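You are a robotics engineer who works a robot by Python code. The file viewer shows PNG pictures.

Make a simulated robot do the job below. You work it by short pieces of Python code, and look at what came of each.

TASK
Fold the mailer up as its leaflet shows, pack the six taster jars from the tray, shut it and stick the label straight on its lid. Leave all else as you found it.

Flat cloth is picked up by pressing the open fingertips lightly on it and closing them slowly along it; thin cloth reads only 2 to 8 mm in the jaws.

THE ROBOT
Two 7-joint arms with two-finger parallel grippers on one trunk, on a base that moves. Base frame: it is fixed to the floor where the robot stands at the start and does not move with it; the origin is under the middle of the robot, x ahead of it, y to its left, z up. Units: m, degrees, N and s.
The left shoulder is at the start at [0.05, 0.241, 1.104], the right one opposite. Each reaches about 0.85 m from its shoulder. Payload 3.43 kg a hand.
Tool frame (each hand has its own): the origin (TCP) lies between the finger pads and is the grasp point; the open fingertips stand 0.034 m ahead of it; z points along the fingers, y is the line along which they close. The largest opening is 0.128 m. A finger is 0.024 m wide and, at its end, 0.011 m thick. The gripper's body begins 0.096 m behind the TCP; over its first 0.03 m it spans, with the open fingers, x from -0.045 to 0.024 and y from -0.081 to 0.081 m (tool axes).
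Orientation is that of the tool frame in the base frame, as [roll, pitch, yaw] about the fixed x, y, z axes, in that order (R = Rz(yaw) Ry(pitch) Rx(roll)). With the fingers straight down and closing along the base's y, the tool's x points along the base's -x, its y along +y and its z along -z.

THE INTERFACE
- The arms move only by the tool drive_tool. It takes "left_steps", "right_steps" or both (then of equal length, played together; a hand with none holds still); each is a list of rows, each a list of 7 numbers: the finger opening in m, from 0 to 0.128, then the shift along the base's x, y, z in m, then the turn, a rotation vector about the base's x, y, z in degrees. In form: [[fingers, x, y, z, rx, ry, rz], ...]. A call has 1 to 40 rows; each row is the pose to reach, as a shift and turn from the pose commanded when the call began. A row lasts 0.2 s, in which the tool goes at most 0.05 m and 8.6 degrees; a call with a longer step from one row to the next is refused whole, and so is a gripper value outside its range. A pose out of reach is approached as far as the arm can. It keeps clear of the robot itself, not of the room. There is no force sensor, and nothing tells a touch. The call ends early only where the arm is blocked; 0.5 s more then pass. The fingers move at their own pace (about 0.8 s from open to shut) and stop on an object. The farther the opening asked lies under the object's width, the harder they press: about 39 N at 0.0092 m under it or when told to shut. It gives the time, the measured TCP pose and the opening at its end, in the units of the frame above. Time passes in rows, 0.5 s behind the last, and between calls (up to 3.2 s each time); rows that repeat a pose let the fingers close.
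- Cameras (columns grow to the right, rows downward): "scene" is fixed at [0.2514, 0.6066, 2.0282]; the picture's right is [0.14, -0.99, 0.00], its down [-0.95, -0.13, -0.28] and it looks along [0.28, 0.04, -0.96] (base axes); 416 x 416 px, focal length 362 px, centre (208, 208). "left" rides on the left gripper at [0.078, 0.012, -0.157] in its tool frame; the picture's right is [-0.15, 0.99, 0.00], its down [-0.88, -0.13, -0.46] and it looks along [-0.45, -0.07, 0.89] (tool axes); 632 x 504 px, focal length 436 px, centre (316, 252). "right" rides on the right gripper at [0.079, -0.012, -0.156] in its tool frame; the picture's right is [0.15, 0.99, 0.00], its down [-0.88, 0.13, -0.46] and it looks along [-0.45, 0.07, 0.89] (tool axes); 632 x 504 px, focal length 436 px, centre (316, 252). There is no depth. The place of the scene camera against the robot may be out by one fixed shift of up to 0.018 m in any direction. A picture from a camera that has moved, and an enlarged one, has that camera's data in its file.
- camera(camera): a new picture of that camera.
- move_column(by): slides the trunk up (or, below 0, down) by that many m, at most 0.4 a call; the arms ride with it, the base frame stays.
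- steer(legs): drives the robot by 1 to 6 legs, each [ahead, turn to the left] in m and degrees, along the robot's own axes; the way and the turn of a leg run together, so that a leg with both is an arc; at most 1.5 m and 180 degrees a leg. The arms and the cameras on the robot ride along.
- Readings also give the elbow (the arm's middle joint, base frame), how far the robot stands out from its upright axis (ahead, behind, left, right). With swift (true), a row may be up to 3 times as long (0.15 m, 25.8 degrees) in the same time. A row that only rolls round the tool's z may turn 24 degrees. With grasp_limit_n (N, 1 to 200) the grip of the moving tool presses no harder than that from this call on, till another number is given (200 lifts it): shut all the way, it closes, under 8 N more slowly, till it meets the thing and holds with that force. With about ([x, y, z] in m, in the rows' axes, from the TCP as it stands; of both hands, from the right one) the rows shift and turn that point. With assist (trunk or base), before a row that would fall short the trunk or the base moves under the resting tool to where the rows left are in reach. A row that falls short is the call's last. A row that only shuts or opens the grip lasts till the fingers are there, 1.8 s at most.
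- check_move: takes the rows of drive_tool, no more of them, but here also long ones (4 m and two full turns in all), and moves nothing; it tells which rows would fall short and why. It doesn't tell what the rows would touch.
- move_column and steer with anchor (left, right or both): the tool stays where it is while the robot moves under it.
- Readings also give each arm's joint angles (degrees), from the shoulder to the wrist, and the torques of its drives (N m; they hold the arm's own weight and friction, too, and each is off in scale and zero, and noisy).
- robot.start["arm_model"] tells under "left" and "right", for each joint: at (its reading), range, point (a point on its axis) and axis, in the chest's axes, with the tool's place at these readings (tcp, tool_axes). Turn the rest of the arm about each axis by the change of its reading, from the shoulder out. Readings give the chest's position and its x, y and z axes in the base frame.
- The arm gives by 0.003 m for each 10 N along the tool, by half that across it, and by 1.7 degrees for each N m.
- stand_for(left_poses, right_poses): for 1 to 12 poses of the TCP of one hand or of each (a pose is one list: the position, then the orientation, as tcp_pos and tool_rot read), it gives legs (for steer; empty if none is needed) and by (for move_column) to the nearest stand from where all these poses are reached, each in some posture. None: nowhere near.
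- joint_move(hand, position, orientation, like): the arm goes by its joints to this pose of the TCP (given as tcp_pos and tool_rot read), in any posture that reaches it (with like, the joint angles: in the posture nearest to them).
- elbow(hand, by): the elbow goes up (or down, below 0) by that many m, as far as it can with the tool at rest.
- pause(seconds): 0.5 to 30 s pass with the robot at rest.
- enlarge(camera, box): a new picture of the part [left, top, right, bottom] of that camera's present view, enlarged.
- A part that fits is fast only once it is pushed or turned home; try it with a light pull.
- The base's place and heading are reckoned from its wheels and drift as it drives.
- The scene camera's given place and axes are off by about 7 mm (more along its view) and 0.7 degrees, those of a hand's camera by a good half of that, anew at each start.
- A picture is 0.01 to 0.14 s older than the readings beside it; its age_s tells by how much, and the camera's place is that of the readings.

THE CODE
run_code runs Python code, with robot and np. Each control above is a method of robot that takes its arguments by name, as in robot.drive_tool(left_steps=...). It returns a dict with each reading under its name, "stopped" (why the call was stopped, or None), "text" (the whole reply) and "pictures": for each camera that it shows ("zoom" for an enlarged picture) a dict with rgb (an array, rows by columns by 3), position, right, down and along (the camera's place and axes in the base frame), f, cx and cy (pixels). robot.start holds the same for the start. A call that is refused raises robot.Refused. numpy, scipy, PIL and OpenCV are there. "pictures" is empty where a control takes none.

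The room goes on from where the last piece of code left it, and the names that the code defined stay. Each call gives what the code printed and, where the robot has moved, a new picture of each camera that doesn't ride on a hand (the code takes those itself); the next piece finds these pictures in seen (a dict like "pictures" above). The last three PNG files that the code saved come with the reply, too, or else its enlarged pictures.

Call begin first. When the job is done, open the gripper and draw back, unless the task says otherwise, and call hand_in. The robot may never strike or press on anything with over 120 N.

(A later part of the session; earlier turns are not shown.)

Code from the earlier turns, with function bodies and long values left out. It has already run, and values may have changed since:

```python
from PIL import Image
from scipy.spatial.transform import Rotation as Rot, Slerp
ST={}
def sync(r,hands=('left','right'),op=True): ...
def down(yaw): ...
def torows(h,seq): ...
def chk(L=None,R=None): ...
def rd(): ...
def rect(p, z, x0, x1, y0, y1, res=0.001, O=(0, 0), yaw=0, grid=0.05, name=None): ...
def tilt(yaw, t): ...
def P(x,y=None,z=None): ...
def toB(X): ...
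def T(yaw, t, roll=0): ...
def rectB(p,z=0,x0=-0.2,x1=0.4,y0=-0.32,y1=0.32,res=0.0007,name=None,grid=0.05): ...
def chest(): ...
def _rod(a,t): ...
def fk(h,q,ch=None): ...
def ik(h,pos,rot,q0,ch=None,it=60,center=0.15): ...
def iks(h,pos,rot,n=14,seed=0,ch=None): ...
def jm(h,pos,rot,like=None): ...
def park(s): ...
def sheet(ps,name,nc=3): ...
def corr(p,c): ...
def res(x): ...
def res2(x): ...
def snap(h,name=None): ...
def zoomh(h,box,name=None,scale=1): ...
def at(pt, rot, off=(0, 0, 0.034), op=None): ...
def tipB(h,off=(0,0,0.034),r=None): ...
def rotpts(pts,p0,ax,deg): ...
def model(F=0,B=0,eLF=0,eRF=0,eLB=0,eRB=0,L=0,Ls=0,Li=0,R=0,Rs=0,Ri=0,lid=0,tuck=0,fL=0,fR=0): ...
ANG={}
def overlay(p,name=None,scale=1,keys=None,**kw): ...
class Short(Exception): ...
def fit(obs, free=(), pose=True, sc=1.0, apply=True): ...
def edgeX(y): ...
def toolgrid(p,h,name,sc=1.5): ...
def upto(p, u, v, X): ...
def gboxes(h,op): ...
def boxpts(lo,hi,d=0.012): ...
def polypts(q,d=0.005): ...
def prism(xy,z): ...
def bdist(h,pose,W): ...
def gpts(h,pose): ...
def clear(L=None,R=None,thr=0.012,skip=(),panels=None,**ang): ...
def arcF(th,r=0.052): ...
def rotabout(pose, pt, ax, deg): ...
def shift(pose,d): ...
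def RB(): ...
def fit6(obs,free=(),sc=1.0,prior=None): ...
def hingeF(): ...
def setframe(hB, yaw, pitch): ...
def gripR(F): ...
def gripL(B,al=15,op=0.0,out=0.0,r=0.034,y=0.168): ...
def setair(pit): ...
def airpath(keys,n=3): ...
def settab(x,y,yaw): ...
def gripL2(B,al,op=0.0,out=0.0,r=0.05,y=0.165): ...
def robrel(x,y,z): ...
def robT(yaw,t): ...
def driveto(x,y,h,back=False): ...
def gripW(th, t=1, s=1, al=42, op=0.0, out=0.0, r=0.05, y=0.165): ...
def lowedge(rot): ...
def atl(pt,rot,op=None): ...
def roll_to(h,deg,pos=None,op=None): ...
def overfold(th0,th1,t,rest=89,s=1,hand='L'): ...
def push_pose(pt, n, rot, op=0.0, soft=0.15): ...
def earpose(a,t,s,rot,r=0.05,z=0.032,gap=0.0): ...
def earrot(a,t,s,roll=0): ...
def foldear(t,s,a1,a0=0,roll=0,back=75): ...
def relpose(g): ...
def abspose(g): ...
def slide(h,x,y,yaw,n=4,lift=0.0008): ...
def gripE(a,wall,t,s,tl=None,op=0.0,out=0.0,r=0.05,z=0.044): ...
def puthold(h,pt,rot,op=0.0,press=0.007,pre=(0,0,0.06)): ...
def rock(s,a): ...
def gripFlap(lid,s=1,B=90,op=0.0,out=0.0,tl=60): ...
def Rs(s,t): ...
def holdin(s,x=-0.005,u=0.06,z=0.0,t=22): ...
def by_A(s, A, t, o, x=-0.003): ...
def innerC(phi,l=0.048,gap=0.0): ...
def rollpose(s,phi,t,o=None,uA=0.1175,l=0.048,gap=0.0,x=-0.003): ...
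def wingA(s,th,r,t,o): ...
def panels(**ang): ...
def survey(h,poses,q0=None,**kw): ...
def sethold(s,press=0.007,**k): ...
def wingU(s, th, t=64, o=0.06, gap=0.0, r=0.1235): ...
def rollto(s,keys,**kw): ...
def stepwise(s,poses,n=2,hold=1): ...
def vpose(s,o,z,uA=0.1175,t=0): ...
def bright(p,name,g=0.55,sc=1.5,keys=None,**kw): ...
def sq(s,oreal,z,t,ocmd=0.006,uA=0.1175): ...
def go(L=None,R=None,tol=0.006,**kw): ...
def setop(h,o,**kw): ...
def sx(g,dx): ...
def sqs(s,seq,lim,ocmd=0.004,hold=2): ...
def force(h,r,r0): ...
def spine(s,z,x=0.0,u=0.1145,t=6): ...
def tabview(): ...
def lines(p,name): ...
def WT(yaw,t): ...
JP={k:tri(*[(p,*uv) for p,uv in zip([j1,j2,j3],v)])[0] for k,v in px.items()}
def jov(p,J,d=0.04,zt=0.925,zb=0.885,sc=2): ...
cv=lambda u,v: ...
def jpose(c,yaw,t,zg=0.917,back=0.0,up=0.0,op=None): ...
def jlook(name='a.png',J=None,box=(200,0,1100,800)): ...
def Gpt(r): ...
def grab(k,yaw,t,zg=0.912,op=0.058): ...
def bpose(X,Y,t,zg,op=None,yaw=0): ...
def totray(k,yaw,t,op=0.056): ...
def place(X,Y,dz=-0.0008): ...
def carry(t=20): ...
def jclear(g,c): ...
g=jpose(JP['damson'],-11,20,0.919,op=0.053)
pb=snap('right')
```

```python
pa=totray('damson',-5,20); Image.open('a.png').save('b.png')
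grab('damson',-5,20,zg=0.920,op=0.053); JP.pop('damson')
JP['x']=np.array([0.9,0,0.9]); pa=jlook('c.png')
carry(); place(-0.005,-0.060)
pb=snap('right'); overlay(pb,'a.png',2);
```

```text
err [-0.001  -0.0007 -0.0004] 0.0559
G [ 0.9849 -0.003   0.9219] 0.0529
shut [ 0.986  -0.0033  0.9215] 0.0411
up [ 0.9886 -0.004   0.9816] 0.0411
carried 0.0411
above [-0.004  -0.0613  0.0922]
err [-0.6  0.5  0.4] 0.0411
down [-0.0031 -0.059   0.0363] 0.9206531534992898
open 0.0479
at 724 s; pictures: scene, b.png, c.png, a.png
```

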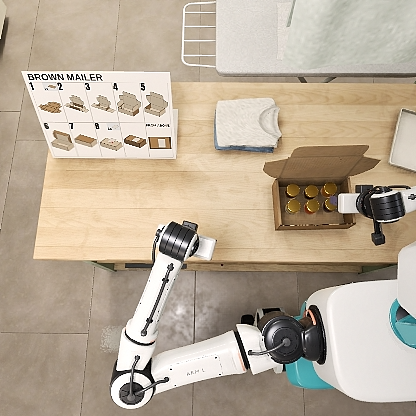

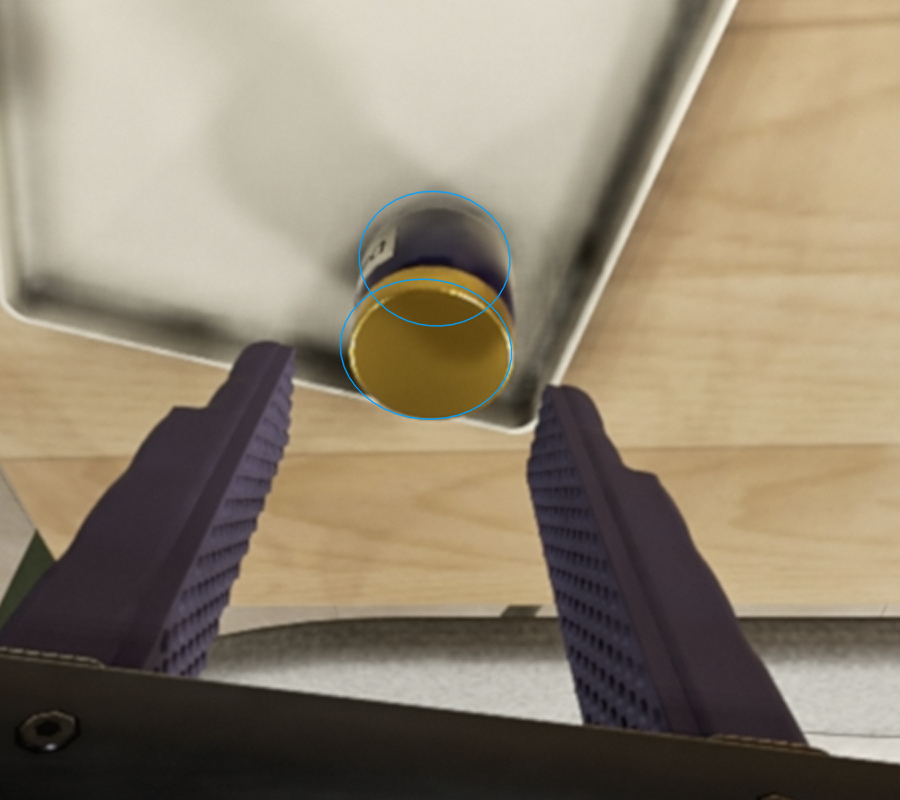

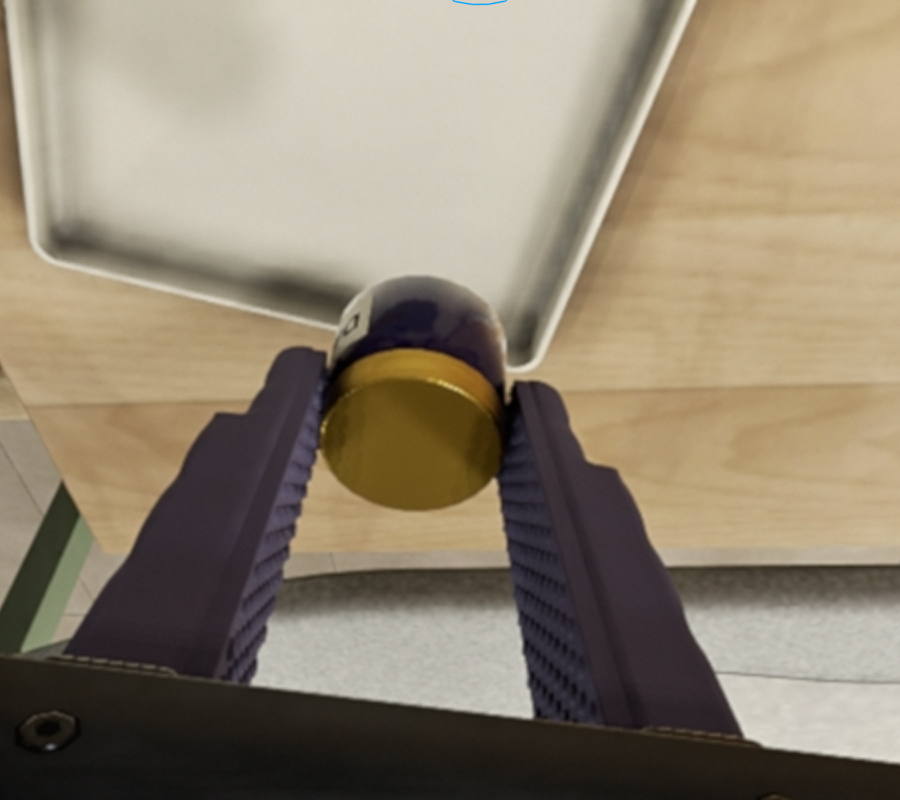

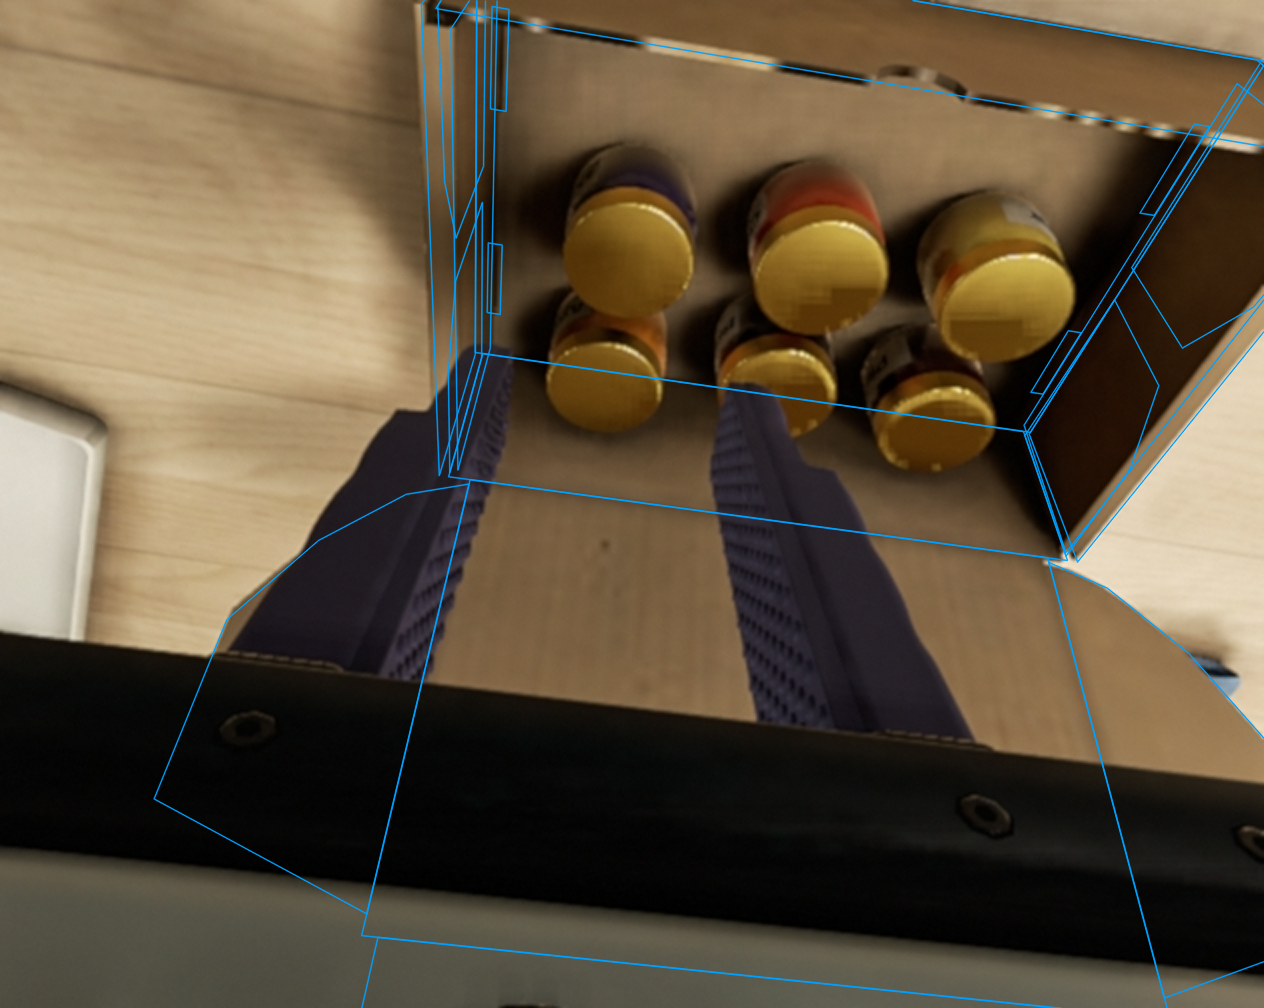

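```python
def lidfr(lid=None,B=None):
    B=np.radians(ANG['B'] if B is None else B); a=B+np.radians(ANG['lid'] if lid is None else lid)
    H=np.array([0.074+0.068*np.cos(B),0,0.068*np.sin(B)]); u=np.array([np.cos(a),0,np.sin(a)]); n=np.array([-np.sin(a),0,np.cos(a)])
    return H,u,n
def mk(tip,z,x,op=None):
    z=z/np.linalg.norm(z); x=x-z*(x@z); x/=np.linalg.norm(x)
    return at(tip,RB()*Rot.from_matrix(np.c_[x,np.cross(z,x),z]),op=op)
def flap_pose(s,phi,op=None,t=25,r=0.040,st=0.100,back=0,lid=None):
    H,u,n=lidfr(lid); Y=np.array([0,s,0.]); f=np.radians(phi); t=np.radians(t)
    e=Y*np.cos(f)+n*np.sin(f); z=-u*np.cos(t)-e*np.sin(t)
    return mk(H+u*st+0.105*Y+e*r-z*back,z,e*np.cos(t)-u*np.sin(t),op)
for h,s,k in(('left',1,'fL'),('right',-1,'fR')):
    print(h)
    oth=(np.array([0.55,-0.05,1.1]),tilt(30,20),0) if h=='left' else tuple(ST['left'])
    survey(h,[(flap_pose(s,0,0.03,back=0.06),{k:0},())]+[(flap_pose(s,a,0.002),{k:a},(k,)) for a in(0,30,60,90,120,140,148)],other=oth,q0=[90,45,-90,100,100,-80,-30])
```

```text
left
{'fL': 0} [] [102, 45, -88, 74, 120, -95, -57] 0.0
{'fL': 0} [] [95, 45, -86, 80, 116, -88, -54] 0.0
{'fL': 30} [] [97, 55, -86, 102, 106, -78, -13] 0.0
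{'fL': 60} [] [102, 53, -89, 116, 93, -78, 32] 0.0
{'fL': 90} [] [110, 41, -97, 118, 88, -84, 75] 0.0
{'fL': 120} [] [117, 24, -106, 107, 94, -88, 107] 0.0
{'fL': 140} ['l.f--lid 10', 'l.body-tuck 7'] [118, 14, -110, 95, 101, -91, 121] 0.0
{'fL': 148} ['l.f--lid 6', 'l.F--lid 9', 'l.F--tuck 9', 'l.body-tuck -0'] [118, 11, -112, 89, 104, -93, 126] 0.0
right
{'fR': 0} [] [100, 41, -84, 82, 117, -90, -42] 0.0
{'fR': 0} [] [93, 40, -83, 86, 113, -84, -40] 0.0
{'fR': 30} [] [97, 46, -85, 106, 101, -76, 3] 0.0
{'fR': 60} [] [103, 41, -90, 115, 90, -78, 49] 0.0
{'fR': 90} [] [112, 26, -98, 112, 90, -83, 88] 0.0
{'fR': 120} [] [117, 10, -106, 97, 98, -88, 114] 0.0
{'fR': 140} ['r.f+-lid 10', 'r.body-tuck 7'] [117, 1, -109, 83, 105, -93, 126] 0.0
{'fR': 148} ['r.f+-lid 6', 'r.F+-lid 9', 'r.F+-tuck 9', 'r.body-tuck -0'] [116, -2, -111, 76, 108, -95, 130] 0.0
at 724 s; pictures: none, as the robot has not moved
```

```python
import functools
fp=functools.partial(flap_pose,t=30,r=0.041,st=0.101)
gl=fp(1,0,0.03,back=0.07); gr=fp(-1,0,0.03,back=0.07)
r=go(L=[(P([-0.05,0.24,0.28]),T(-45,22),0.03),(P([0.03,0.21,0.29]),gl[1],0.03),gl],R=[(P([-0.04,-0.14,0.26]),T(40,22),0.03),(P([0.03,-0.21,0.29]),gr[1],0.03),gr],v=0.035,hold=2)
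sync(r,op=False)
pl=snap('left'); pr=snap('right'); overlay(pl,'a.png',2); overlay(pr,'b.png',2);
```

```text
left [0.6946, 0.5343, 1.1461] [-173.6, 30.0, 103.4] op 0.0302 err mm [-0.3  0.3  4. ] deg [-0.1 -0.2  0.5] q [93.0, 46.4, -71.1, 71.8, 115.4, -100.9, -56.7]
right [0.7602, 0.1417, 1.1422] [173.7, 29.7, -83.5] op 0.03 err mm [-1.1 -1.9  0.1] deg [-0.1 -0.3 -0. ] q [89.1, 43.0, -66.5, 82.6, 111.9, -95.3, -41.6]
at 728 s; pictures: scene, a.png, b.png
```

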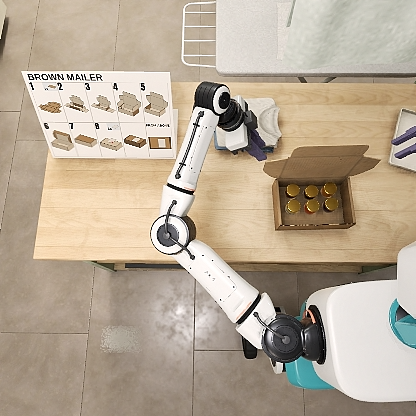

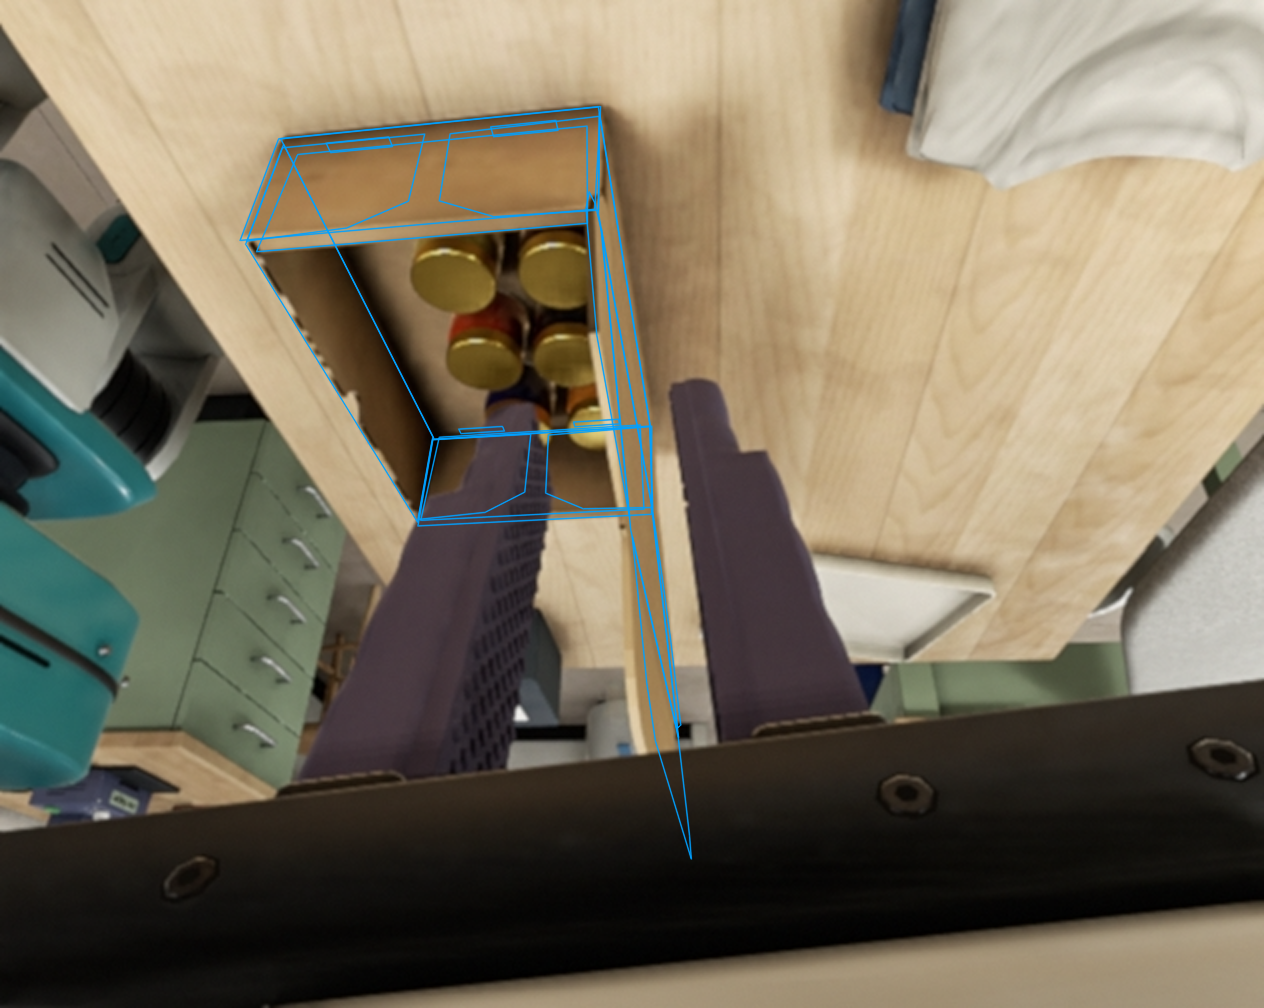

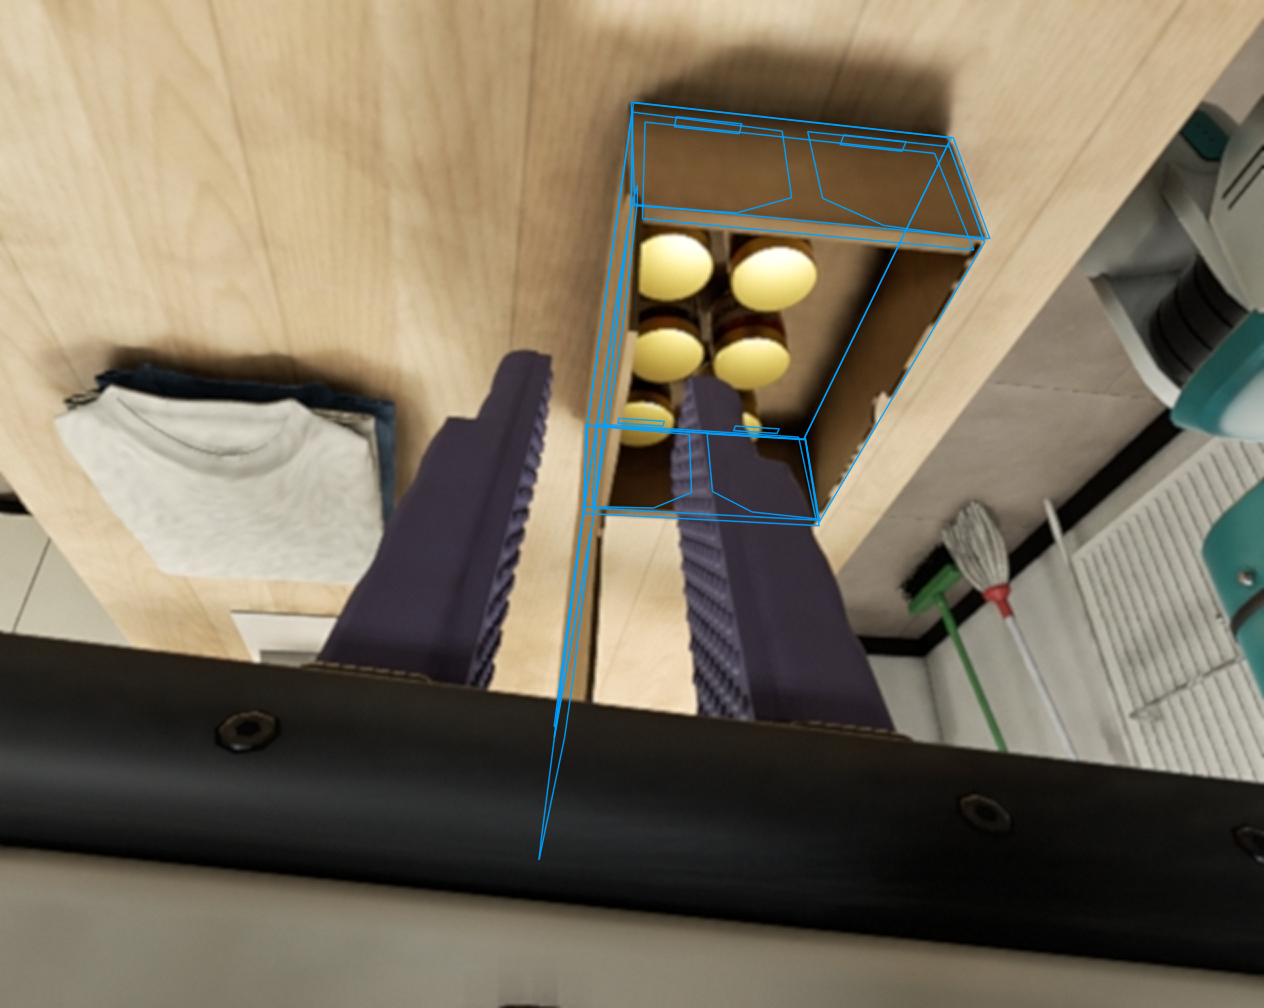

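```python
ANG['lid']=-2.5
survey('left',[(fp(1,a,0.002),{'fL':a},('fL',)) for a in(0,90,120,140)],other=tuple(ST['right']))
r=go(L=[fp(1,0,0.02,back=0.02),fp(1,0,0.02)],v=0.02,hold=1)
pl=snap('left'); overlay(pl,'a.png',2)
r=go(L=[(None,None,0.0)],hold=4,grasp_limit_n=15)
r=go(L=[fp(1,a,0.0) for a in range(5,71,5)],w=5.1,hold=1)
pr=snap('right'); overlay(pr,'b.png',2,fL=70);
```

```text
{'fL': 0} [] [89, 49, -77, 83, 115, -88, -55] 0.0
{'fL': 90} [] [108, 43, -95, 125, 80, -84, 81] 0.0
{'fL': 120} [] [119, 23, -107, 113, 89, -88, 114] 0.0
{'fL': 140} ['l.f--lid 11', 'l.body-tuck 8'] [120, 12, -112, 99, 98, -91, 127] 0.0
left [0.693, 0.4987, 1.0807] [-174.8, 29.6, 102.0] op 0.0201 err mm [ 1.6  0.8 -1.4] deg [ 0.2  0.4 -0.3] q [85.3, 47.7, -71.7, 82.0, 111.9, -91.2, -53.9]
right [0.7602, 0.1418, 1.1423] [173.7, 29.7, -83.5] op 0.03 err mm [0.  0.1 0.1] deg [0. 0. 0.] q [89.1, 43.0, -66.5, 82.5, 111.9, -95.3, -41.6]
left [0.6931, 0.4985, 1.0806] [-174.9, 29.6, 101.9] op 0.002 err mm [ 1.7  0.6 -1.5] deg [ 0.3  0.3 -0.3] q [85.2, 47.7, -71.6, 82.1, 111.9, -91.1, -54.0]
right [0.7603, 0.1417, 1.1422] [173.6, 29.7, -83.5] op 0.03 err mm [0.1 0.  0. ] deg [-0.   0.1  0. ] q [89.1, 43.0, -66.5, 82.5, 111.9, -95.3, -41.6]
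left [0.6453, 0.4504, 1.0856] [-178.4, 26.1, 170.1] op 0.002 err mm [ 1.  -0.8 -0.5] deg [-0.  -0.1 -0.3] q [92.1, 54.2, -78.1, 125.3, 79.9, -82.2, 49.9]
right [0.7602, 0.1421, 1.1423] [173.7, 29.7, -83.5] op 0.03 err mm [0.  0.4 0.1] deg [0. 0. 0.] q [88.9, 43.1, -66.6, 82.7, 111.8, -95.1, -41.7]
at 735 s; pictures: scene, a.png, b.png
```

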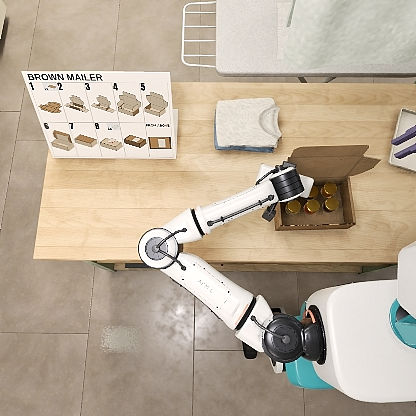

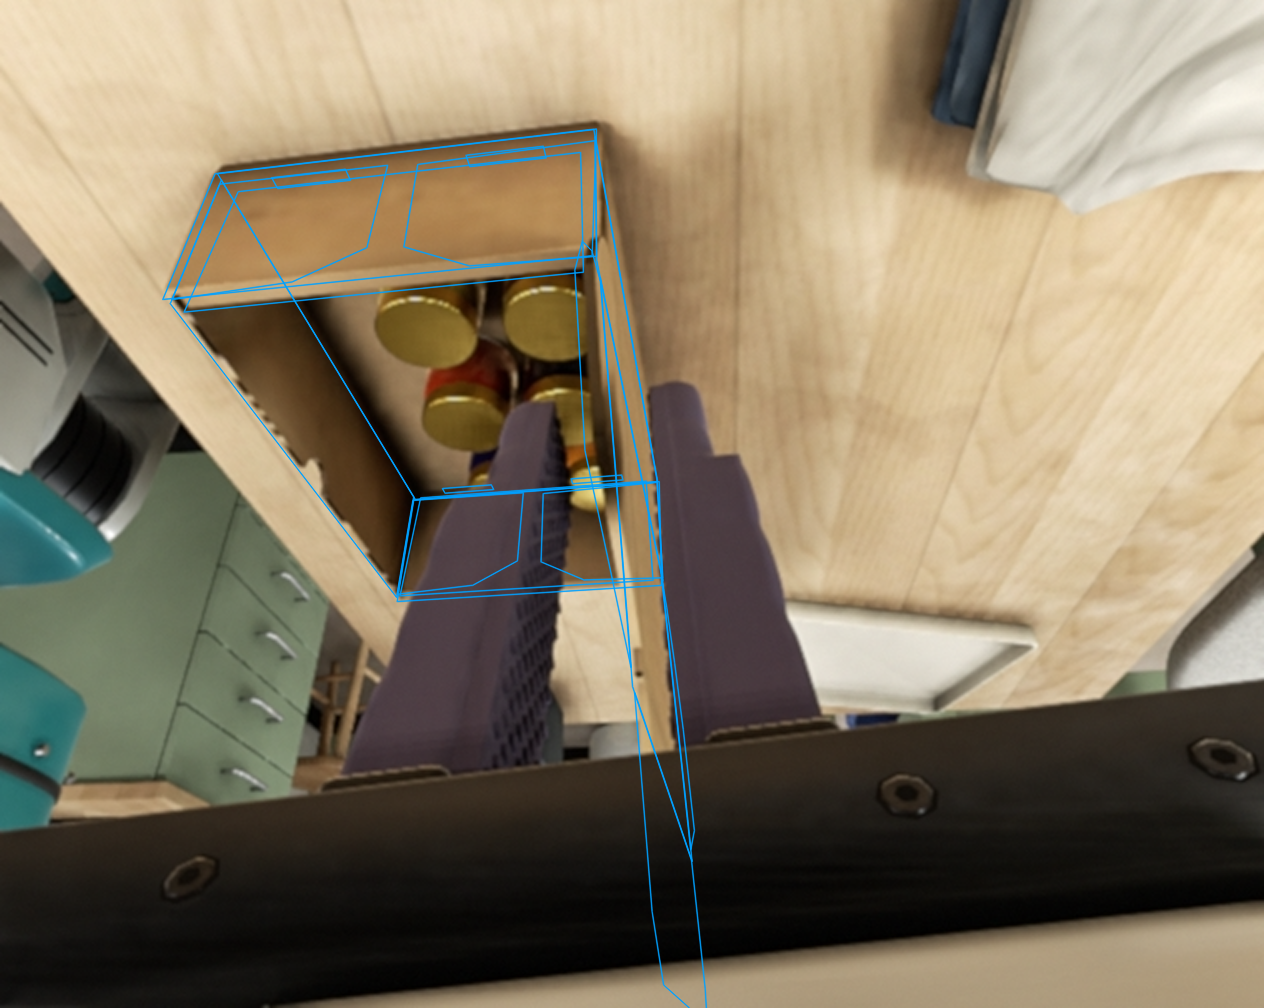

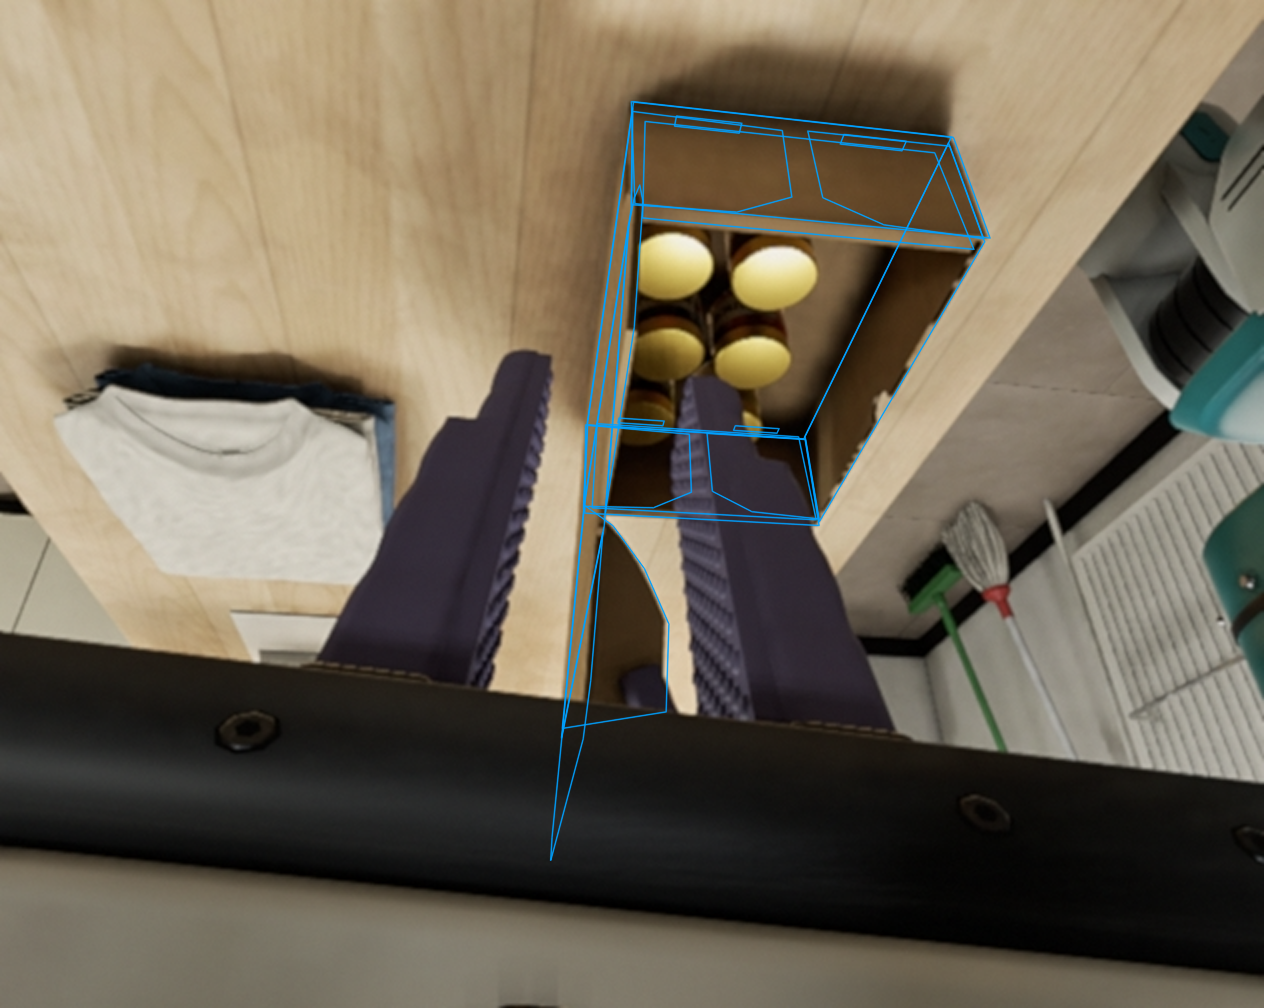

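```python
r=go(L=[fp(1,a,0.0) for a in list(range(75,136,5))+[137]],w=5.1,hold=2)
pl=snap('left'); overlay(pl,'a.png',2,fL=137)
r=go(L=[fp(1,a,0.0) for a in range(135,99,-5)],w=5.1,quiet=True)
r=go(L=[fp(1,97,0.012),fp(1,95,0.024)],hold=3,grasp_limit_n=200,quiet=True)
print(r['left_opening'])
r=go(L=[fp(1,95,0.024,back=0.07)],v=0.02,hold=2); sync(r,op=False)
pl=snap('left'); overlay(pl,'b.png',2,fL=90);
```

```text
left [0.6692, 0.393, 1.0846] [176.9, 26.8, -125.2] op 0.002 err mm [-0.2  0.7 -0.4] deg [-0.4 -0.1 -0.4] q [109.7, 16.6, -99.7, 101.5, 88.0, -101.0, 125.5]
right [0.7601, 0.142, 1.1424] [173.7, 29.7, -83.5] op 0.03 err mm [-0.1  0.3  0.2] deg [0. 0. 0.] q [89.0, 43.1, -66.5, 82.7, 111.9, -95.1, -41.7]
0.0239
left [0.6165, 0.4172, 1.1499] [179.5, 25.5, -165.7] op 0.0239 err mm [ 0.7 -0.8  0.6] deg [ 0.   0.3 -0.1] q [117.4, 40.0, -90.7, 124.8, 91.4, -91.2, 87.3]
right [0.7603, 0.1418, 1.1421] [173.5, 29.7, -83.6] op 0.03 err mm [ 0.1  0.1 -0.1] deg [-0.   0.2 -0. ] q [89.0, 43.1, -66.5, 82.6, 111.9, -95.1, -41.7]
at 743 s; pictures: scene, a.png, b.png
```

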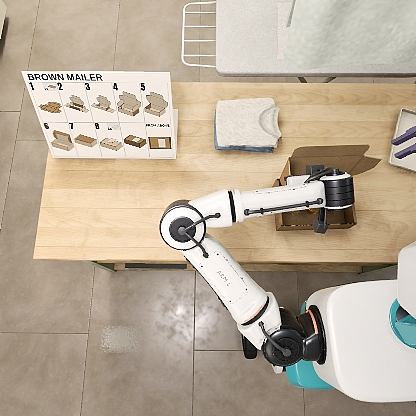

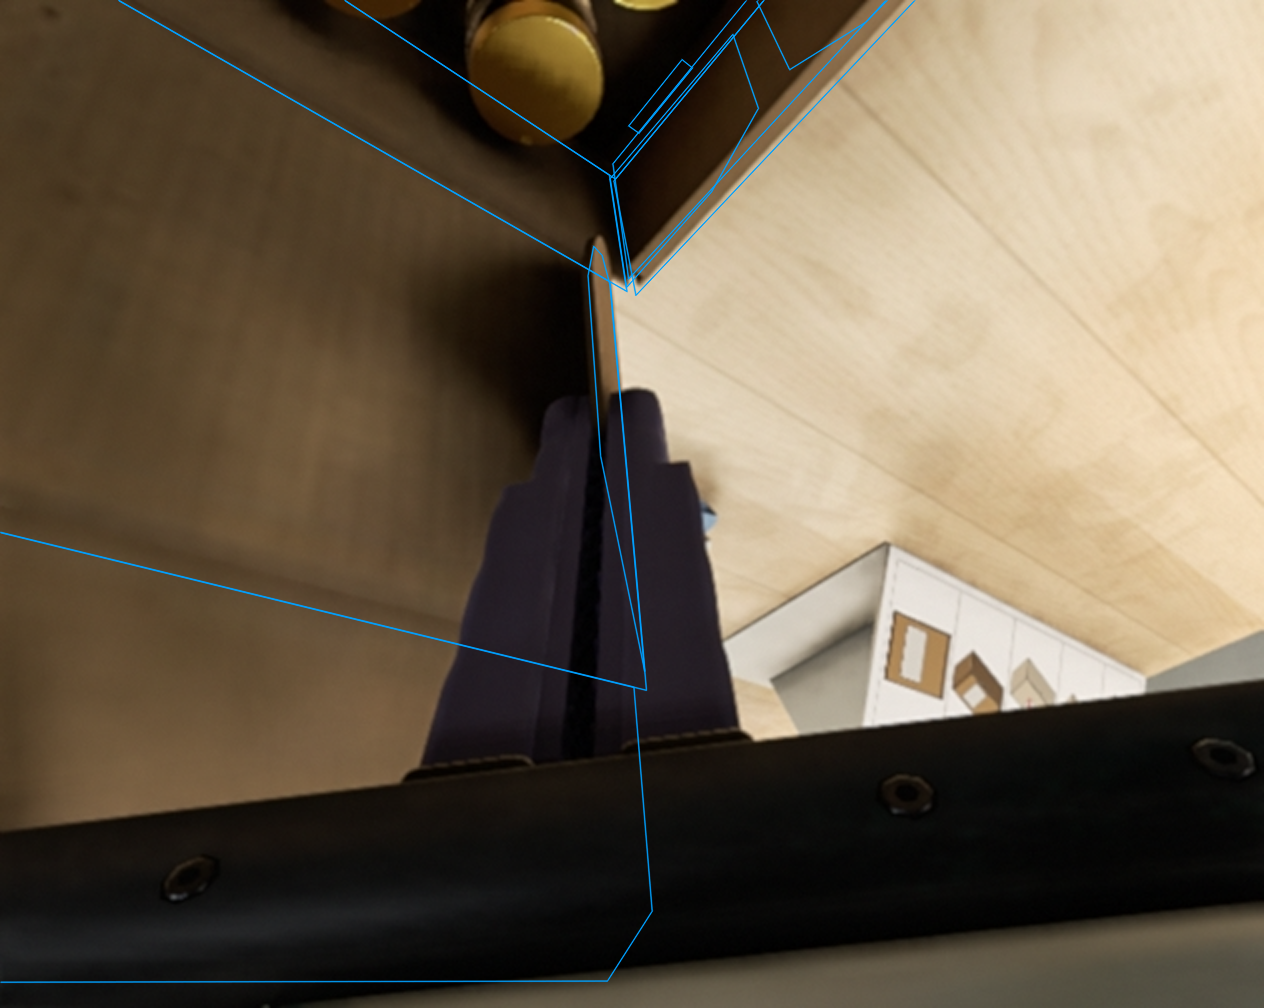

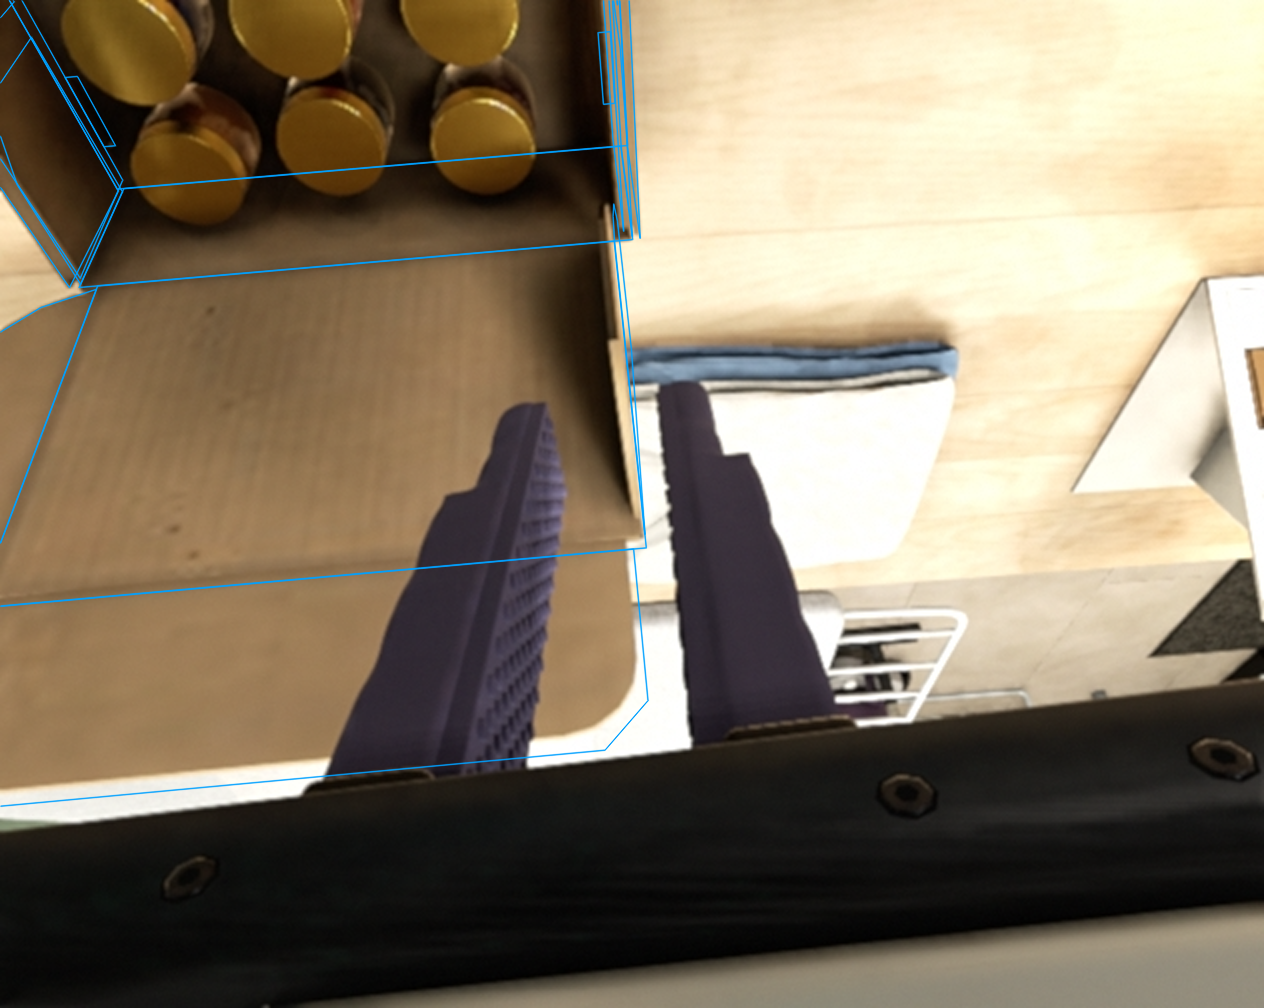

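```python
z=zoomh('left',[230,0,390,290],'a.png'); overlay(z,'b.png',1,keys=['fL','lid','L','Li'],fL=90); print(z['rgb'].shape)
```

```text
(504, 632, 3)
at 743 s; pictures: a.png, b.png
```

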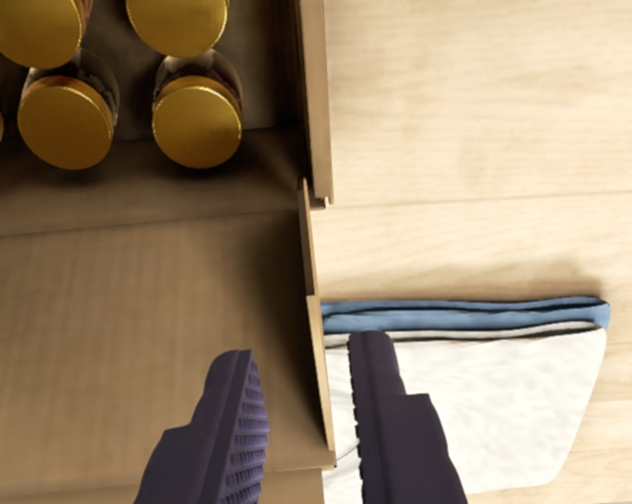

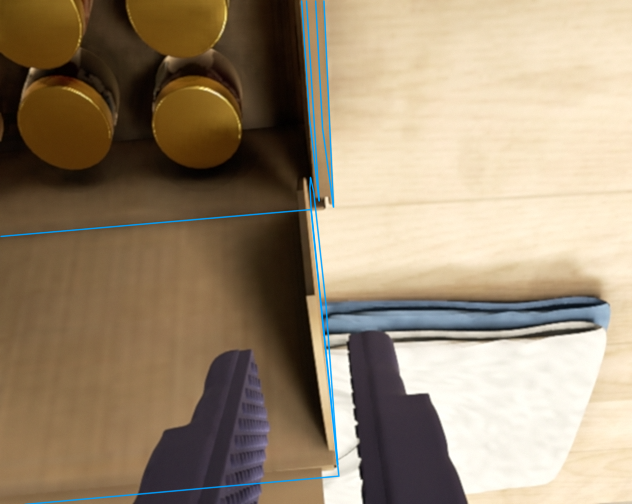

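```python
ANG['fL']=92
r=go(L=[(P([-0.02,0.16,0.30]),T(-20,25),0.03),(P([-0.02,0.24,0.27]),T(-70,35),0.03)],v=0.035,quiet=True); sync(r,op=False)
survey('right',[(fp(-1,a,0.002),{'fR':a},('fR',)) for a in(0,90,120,140)],other=tuple(ST['left']))
r=go(R=[fp(-1,0,0.02,back=0.02),fp(-1,0,0.02)],v=0.02,hold=1)
r=go(R=[(None,None,0.0)],hold=4,grasp_limit_n=15)
r=go(R=[fp(-1,a,0.0) for a in range(5,71,5)],w=5.1,hold=1)
pl=snap('left'); overlay(pl,'b.png',2,fR=70);
```

```text
{'fR': 0} [] [86, 43, -74, 90, 110, -83, -40] 0.0
{'fR': 90} [] [111, 27, -97, 119, 82, -85, 95] 0.0
{'fR': 120} [] [119, 8, -107, 102, 95, -88, 121] 0.0
{'fR': 140} ['r.f+-lid 11', 'r.body-tuck 8'] [119, -2, -111, 85, 103, -93, 131] 0.0
left [0.5728, 0.5566, 1.1536] [-179.5, 35.3, 119.8] op 0.0302 err mm [-0.2 -0.3  0.4] deg [0.2 0.1 0.1] q [102.3, 81.7, -80.6, 112.3, 122.2, -81.3, -37.3]
right [0.7467, 0.179, 1.0821] [175.1, 30.0, -82.7] op 0.0197 err mm [0.6 2.4 0. ] deg [0.1 0.1 0.1] q [82.3, 41.8, -68.1, 89.3, 106.6, -86.3, -39.0]
left [0.5728, 0.5567, 1.1536] [-179.5, 35.2, 119.8] op 0.0302 err mm [-0.2 -0.2  0.4] deg [0.3 0.1 0.1] q [102.2, 81.7, -80.6, 112.3, 122.2, -81.3, -37.3]
right [0.747, 0.179, 1.0821] [175.1, 30.0, -82.7] op 0.002 err mm [0.9 2.4 0. ] deg [0.1 0.1 0.1] q [82.3, 41.9, -68.1, 89.4, 106.5, -86.2, -38.9]
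left [0.5732, 0.5566, 1.1536] [-179.5, 35.2, 119.8] op 0.0302 err mm [ 0.2 -0.3  0.4] deg [0.3 0.1 0.1] q [102.7, 81.9, -81.8, 112.5, 122.1, -80.7, -37.7]
right [0.6872, 0.2068, 1.0861] [178.5, 26.0, -150.9] op 0.002 err mm [1.  1.7 0. ] deg [-0.1 -0.   0.1] q [91.4, 37.7, -77.8, 123.0, 74.5, -88.8, 66.4]
at 752 s; pictures: scene, b.png
```

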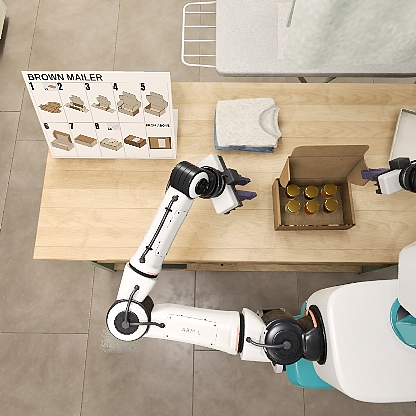

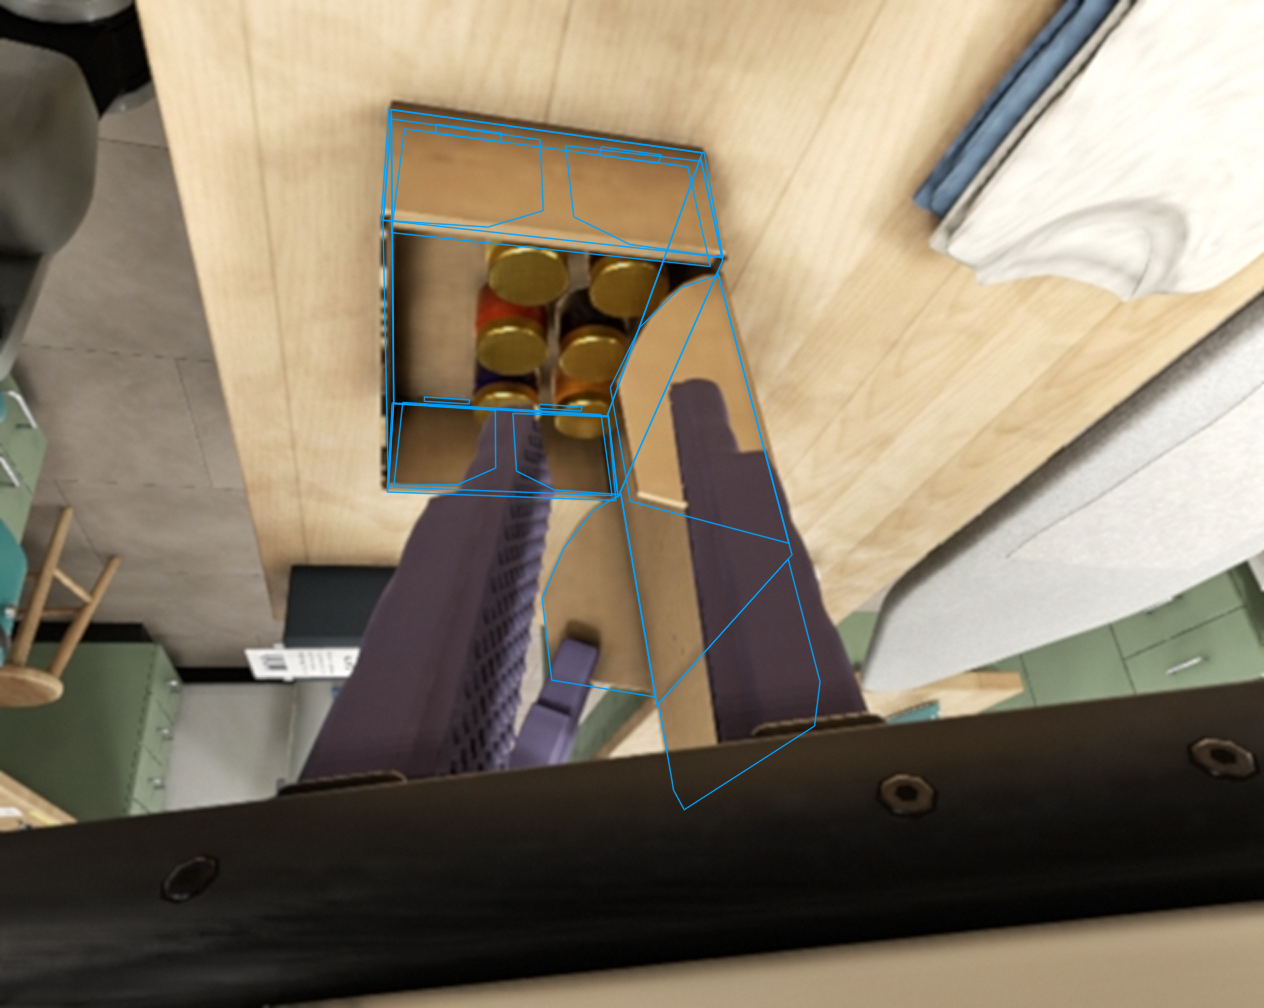

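```python
r=go(R=[fp(-1,a,0.0) for a in list(range(75,136,5))+[138]],w=5.1,hold=2)
r=go(R=[fp(-1,a,0.0) for a in range(135,99,-5)],w=5.1,quiet=True)
r=go(R=[fp(-1,97,0.012),fp(-1,95,0.024)],hold=3,grasp_limit_n=200,quiet=True)
print(r['right_opening'])
r=go(R=[fp(-1,95,0.024,back=0.07)],v=0.02,hold=2); sync(r,op=False)
pr=snap('right'); overlay(pr,'b.png',2,fR=90)
z=zoomh('right',[230,0,390,290],'a.png'); overlay(z,'c.png',1,keys=['fR','lid','R','Ri'],fR=90);
```

```text
left [0.5733, 0.5565, 1.1534] [-179.5, 35.2, 119.8] op 0.0302 err mm [ 0.3 -0.4  0.2] deg [0.3 0.1 0.1] q [104.1, 81.7, -82.7, 112.3, 122.4, -81.0, -37.5]
right [0.6905, 0.27, 1.0853] [-176.1, 27.3, 143.6] op 0.002 err mm [-0.5  0.3  0.4] deg [-0.4  0.1  0.1] q [110.6, 0.6, -100.9, 86.7, 93.3, -101.9, 130.7]
0.0242
left [0.5733, 0.5567, 1.1531] [-179.5, 35.2, 119.8] op 0.0302 err mm [ 0.3 -0.2 -0.1] deg [0.3 0.1 0.1] q [103.9, 81.8, -82.8, 112.4, 122.3, -80.8, -37.6]
right [0.6489, 0.2284, 1.1508] [-179.7, 25.9, -175.1] op 0.0242 err mm [0.6 1.4 1.5] deg [ 0.1 -0.1  0.1] q [118.3, 22.9, -91.2, 117.4, 92.3, -91.9, 100.4]
at 760 s; pictures: scene, b.png, a.png, c.png
```

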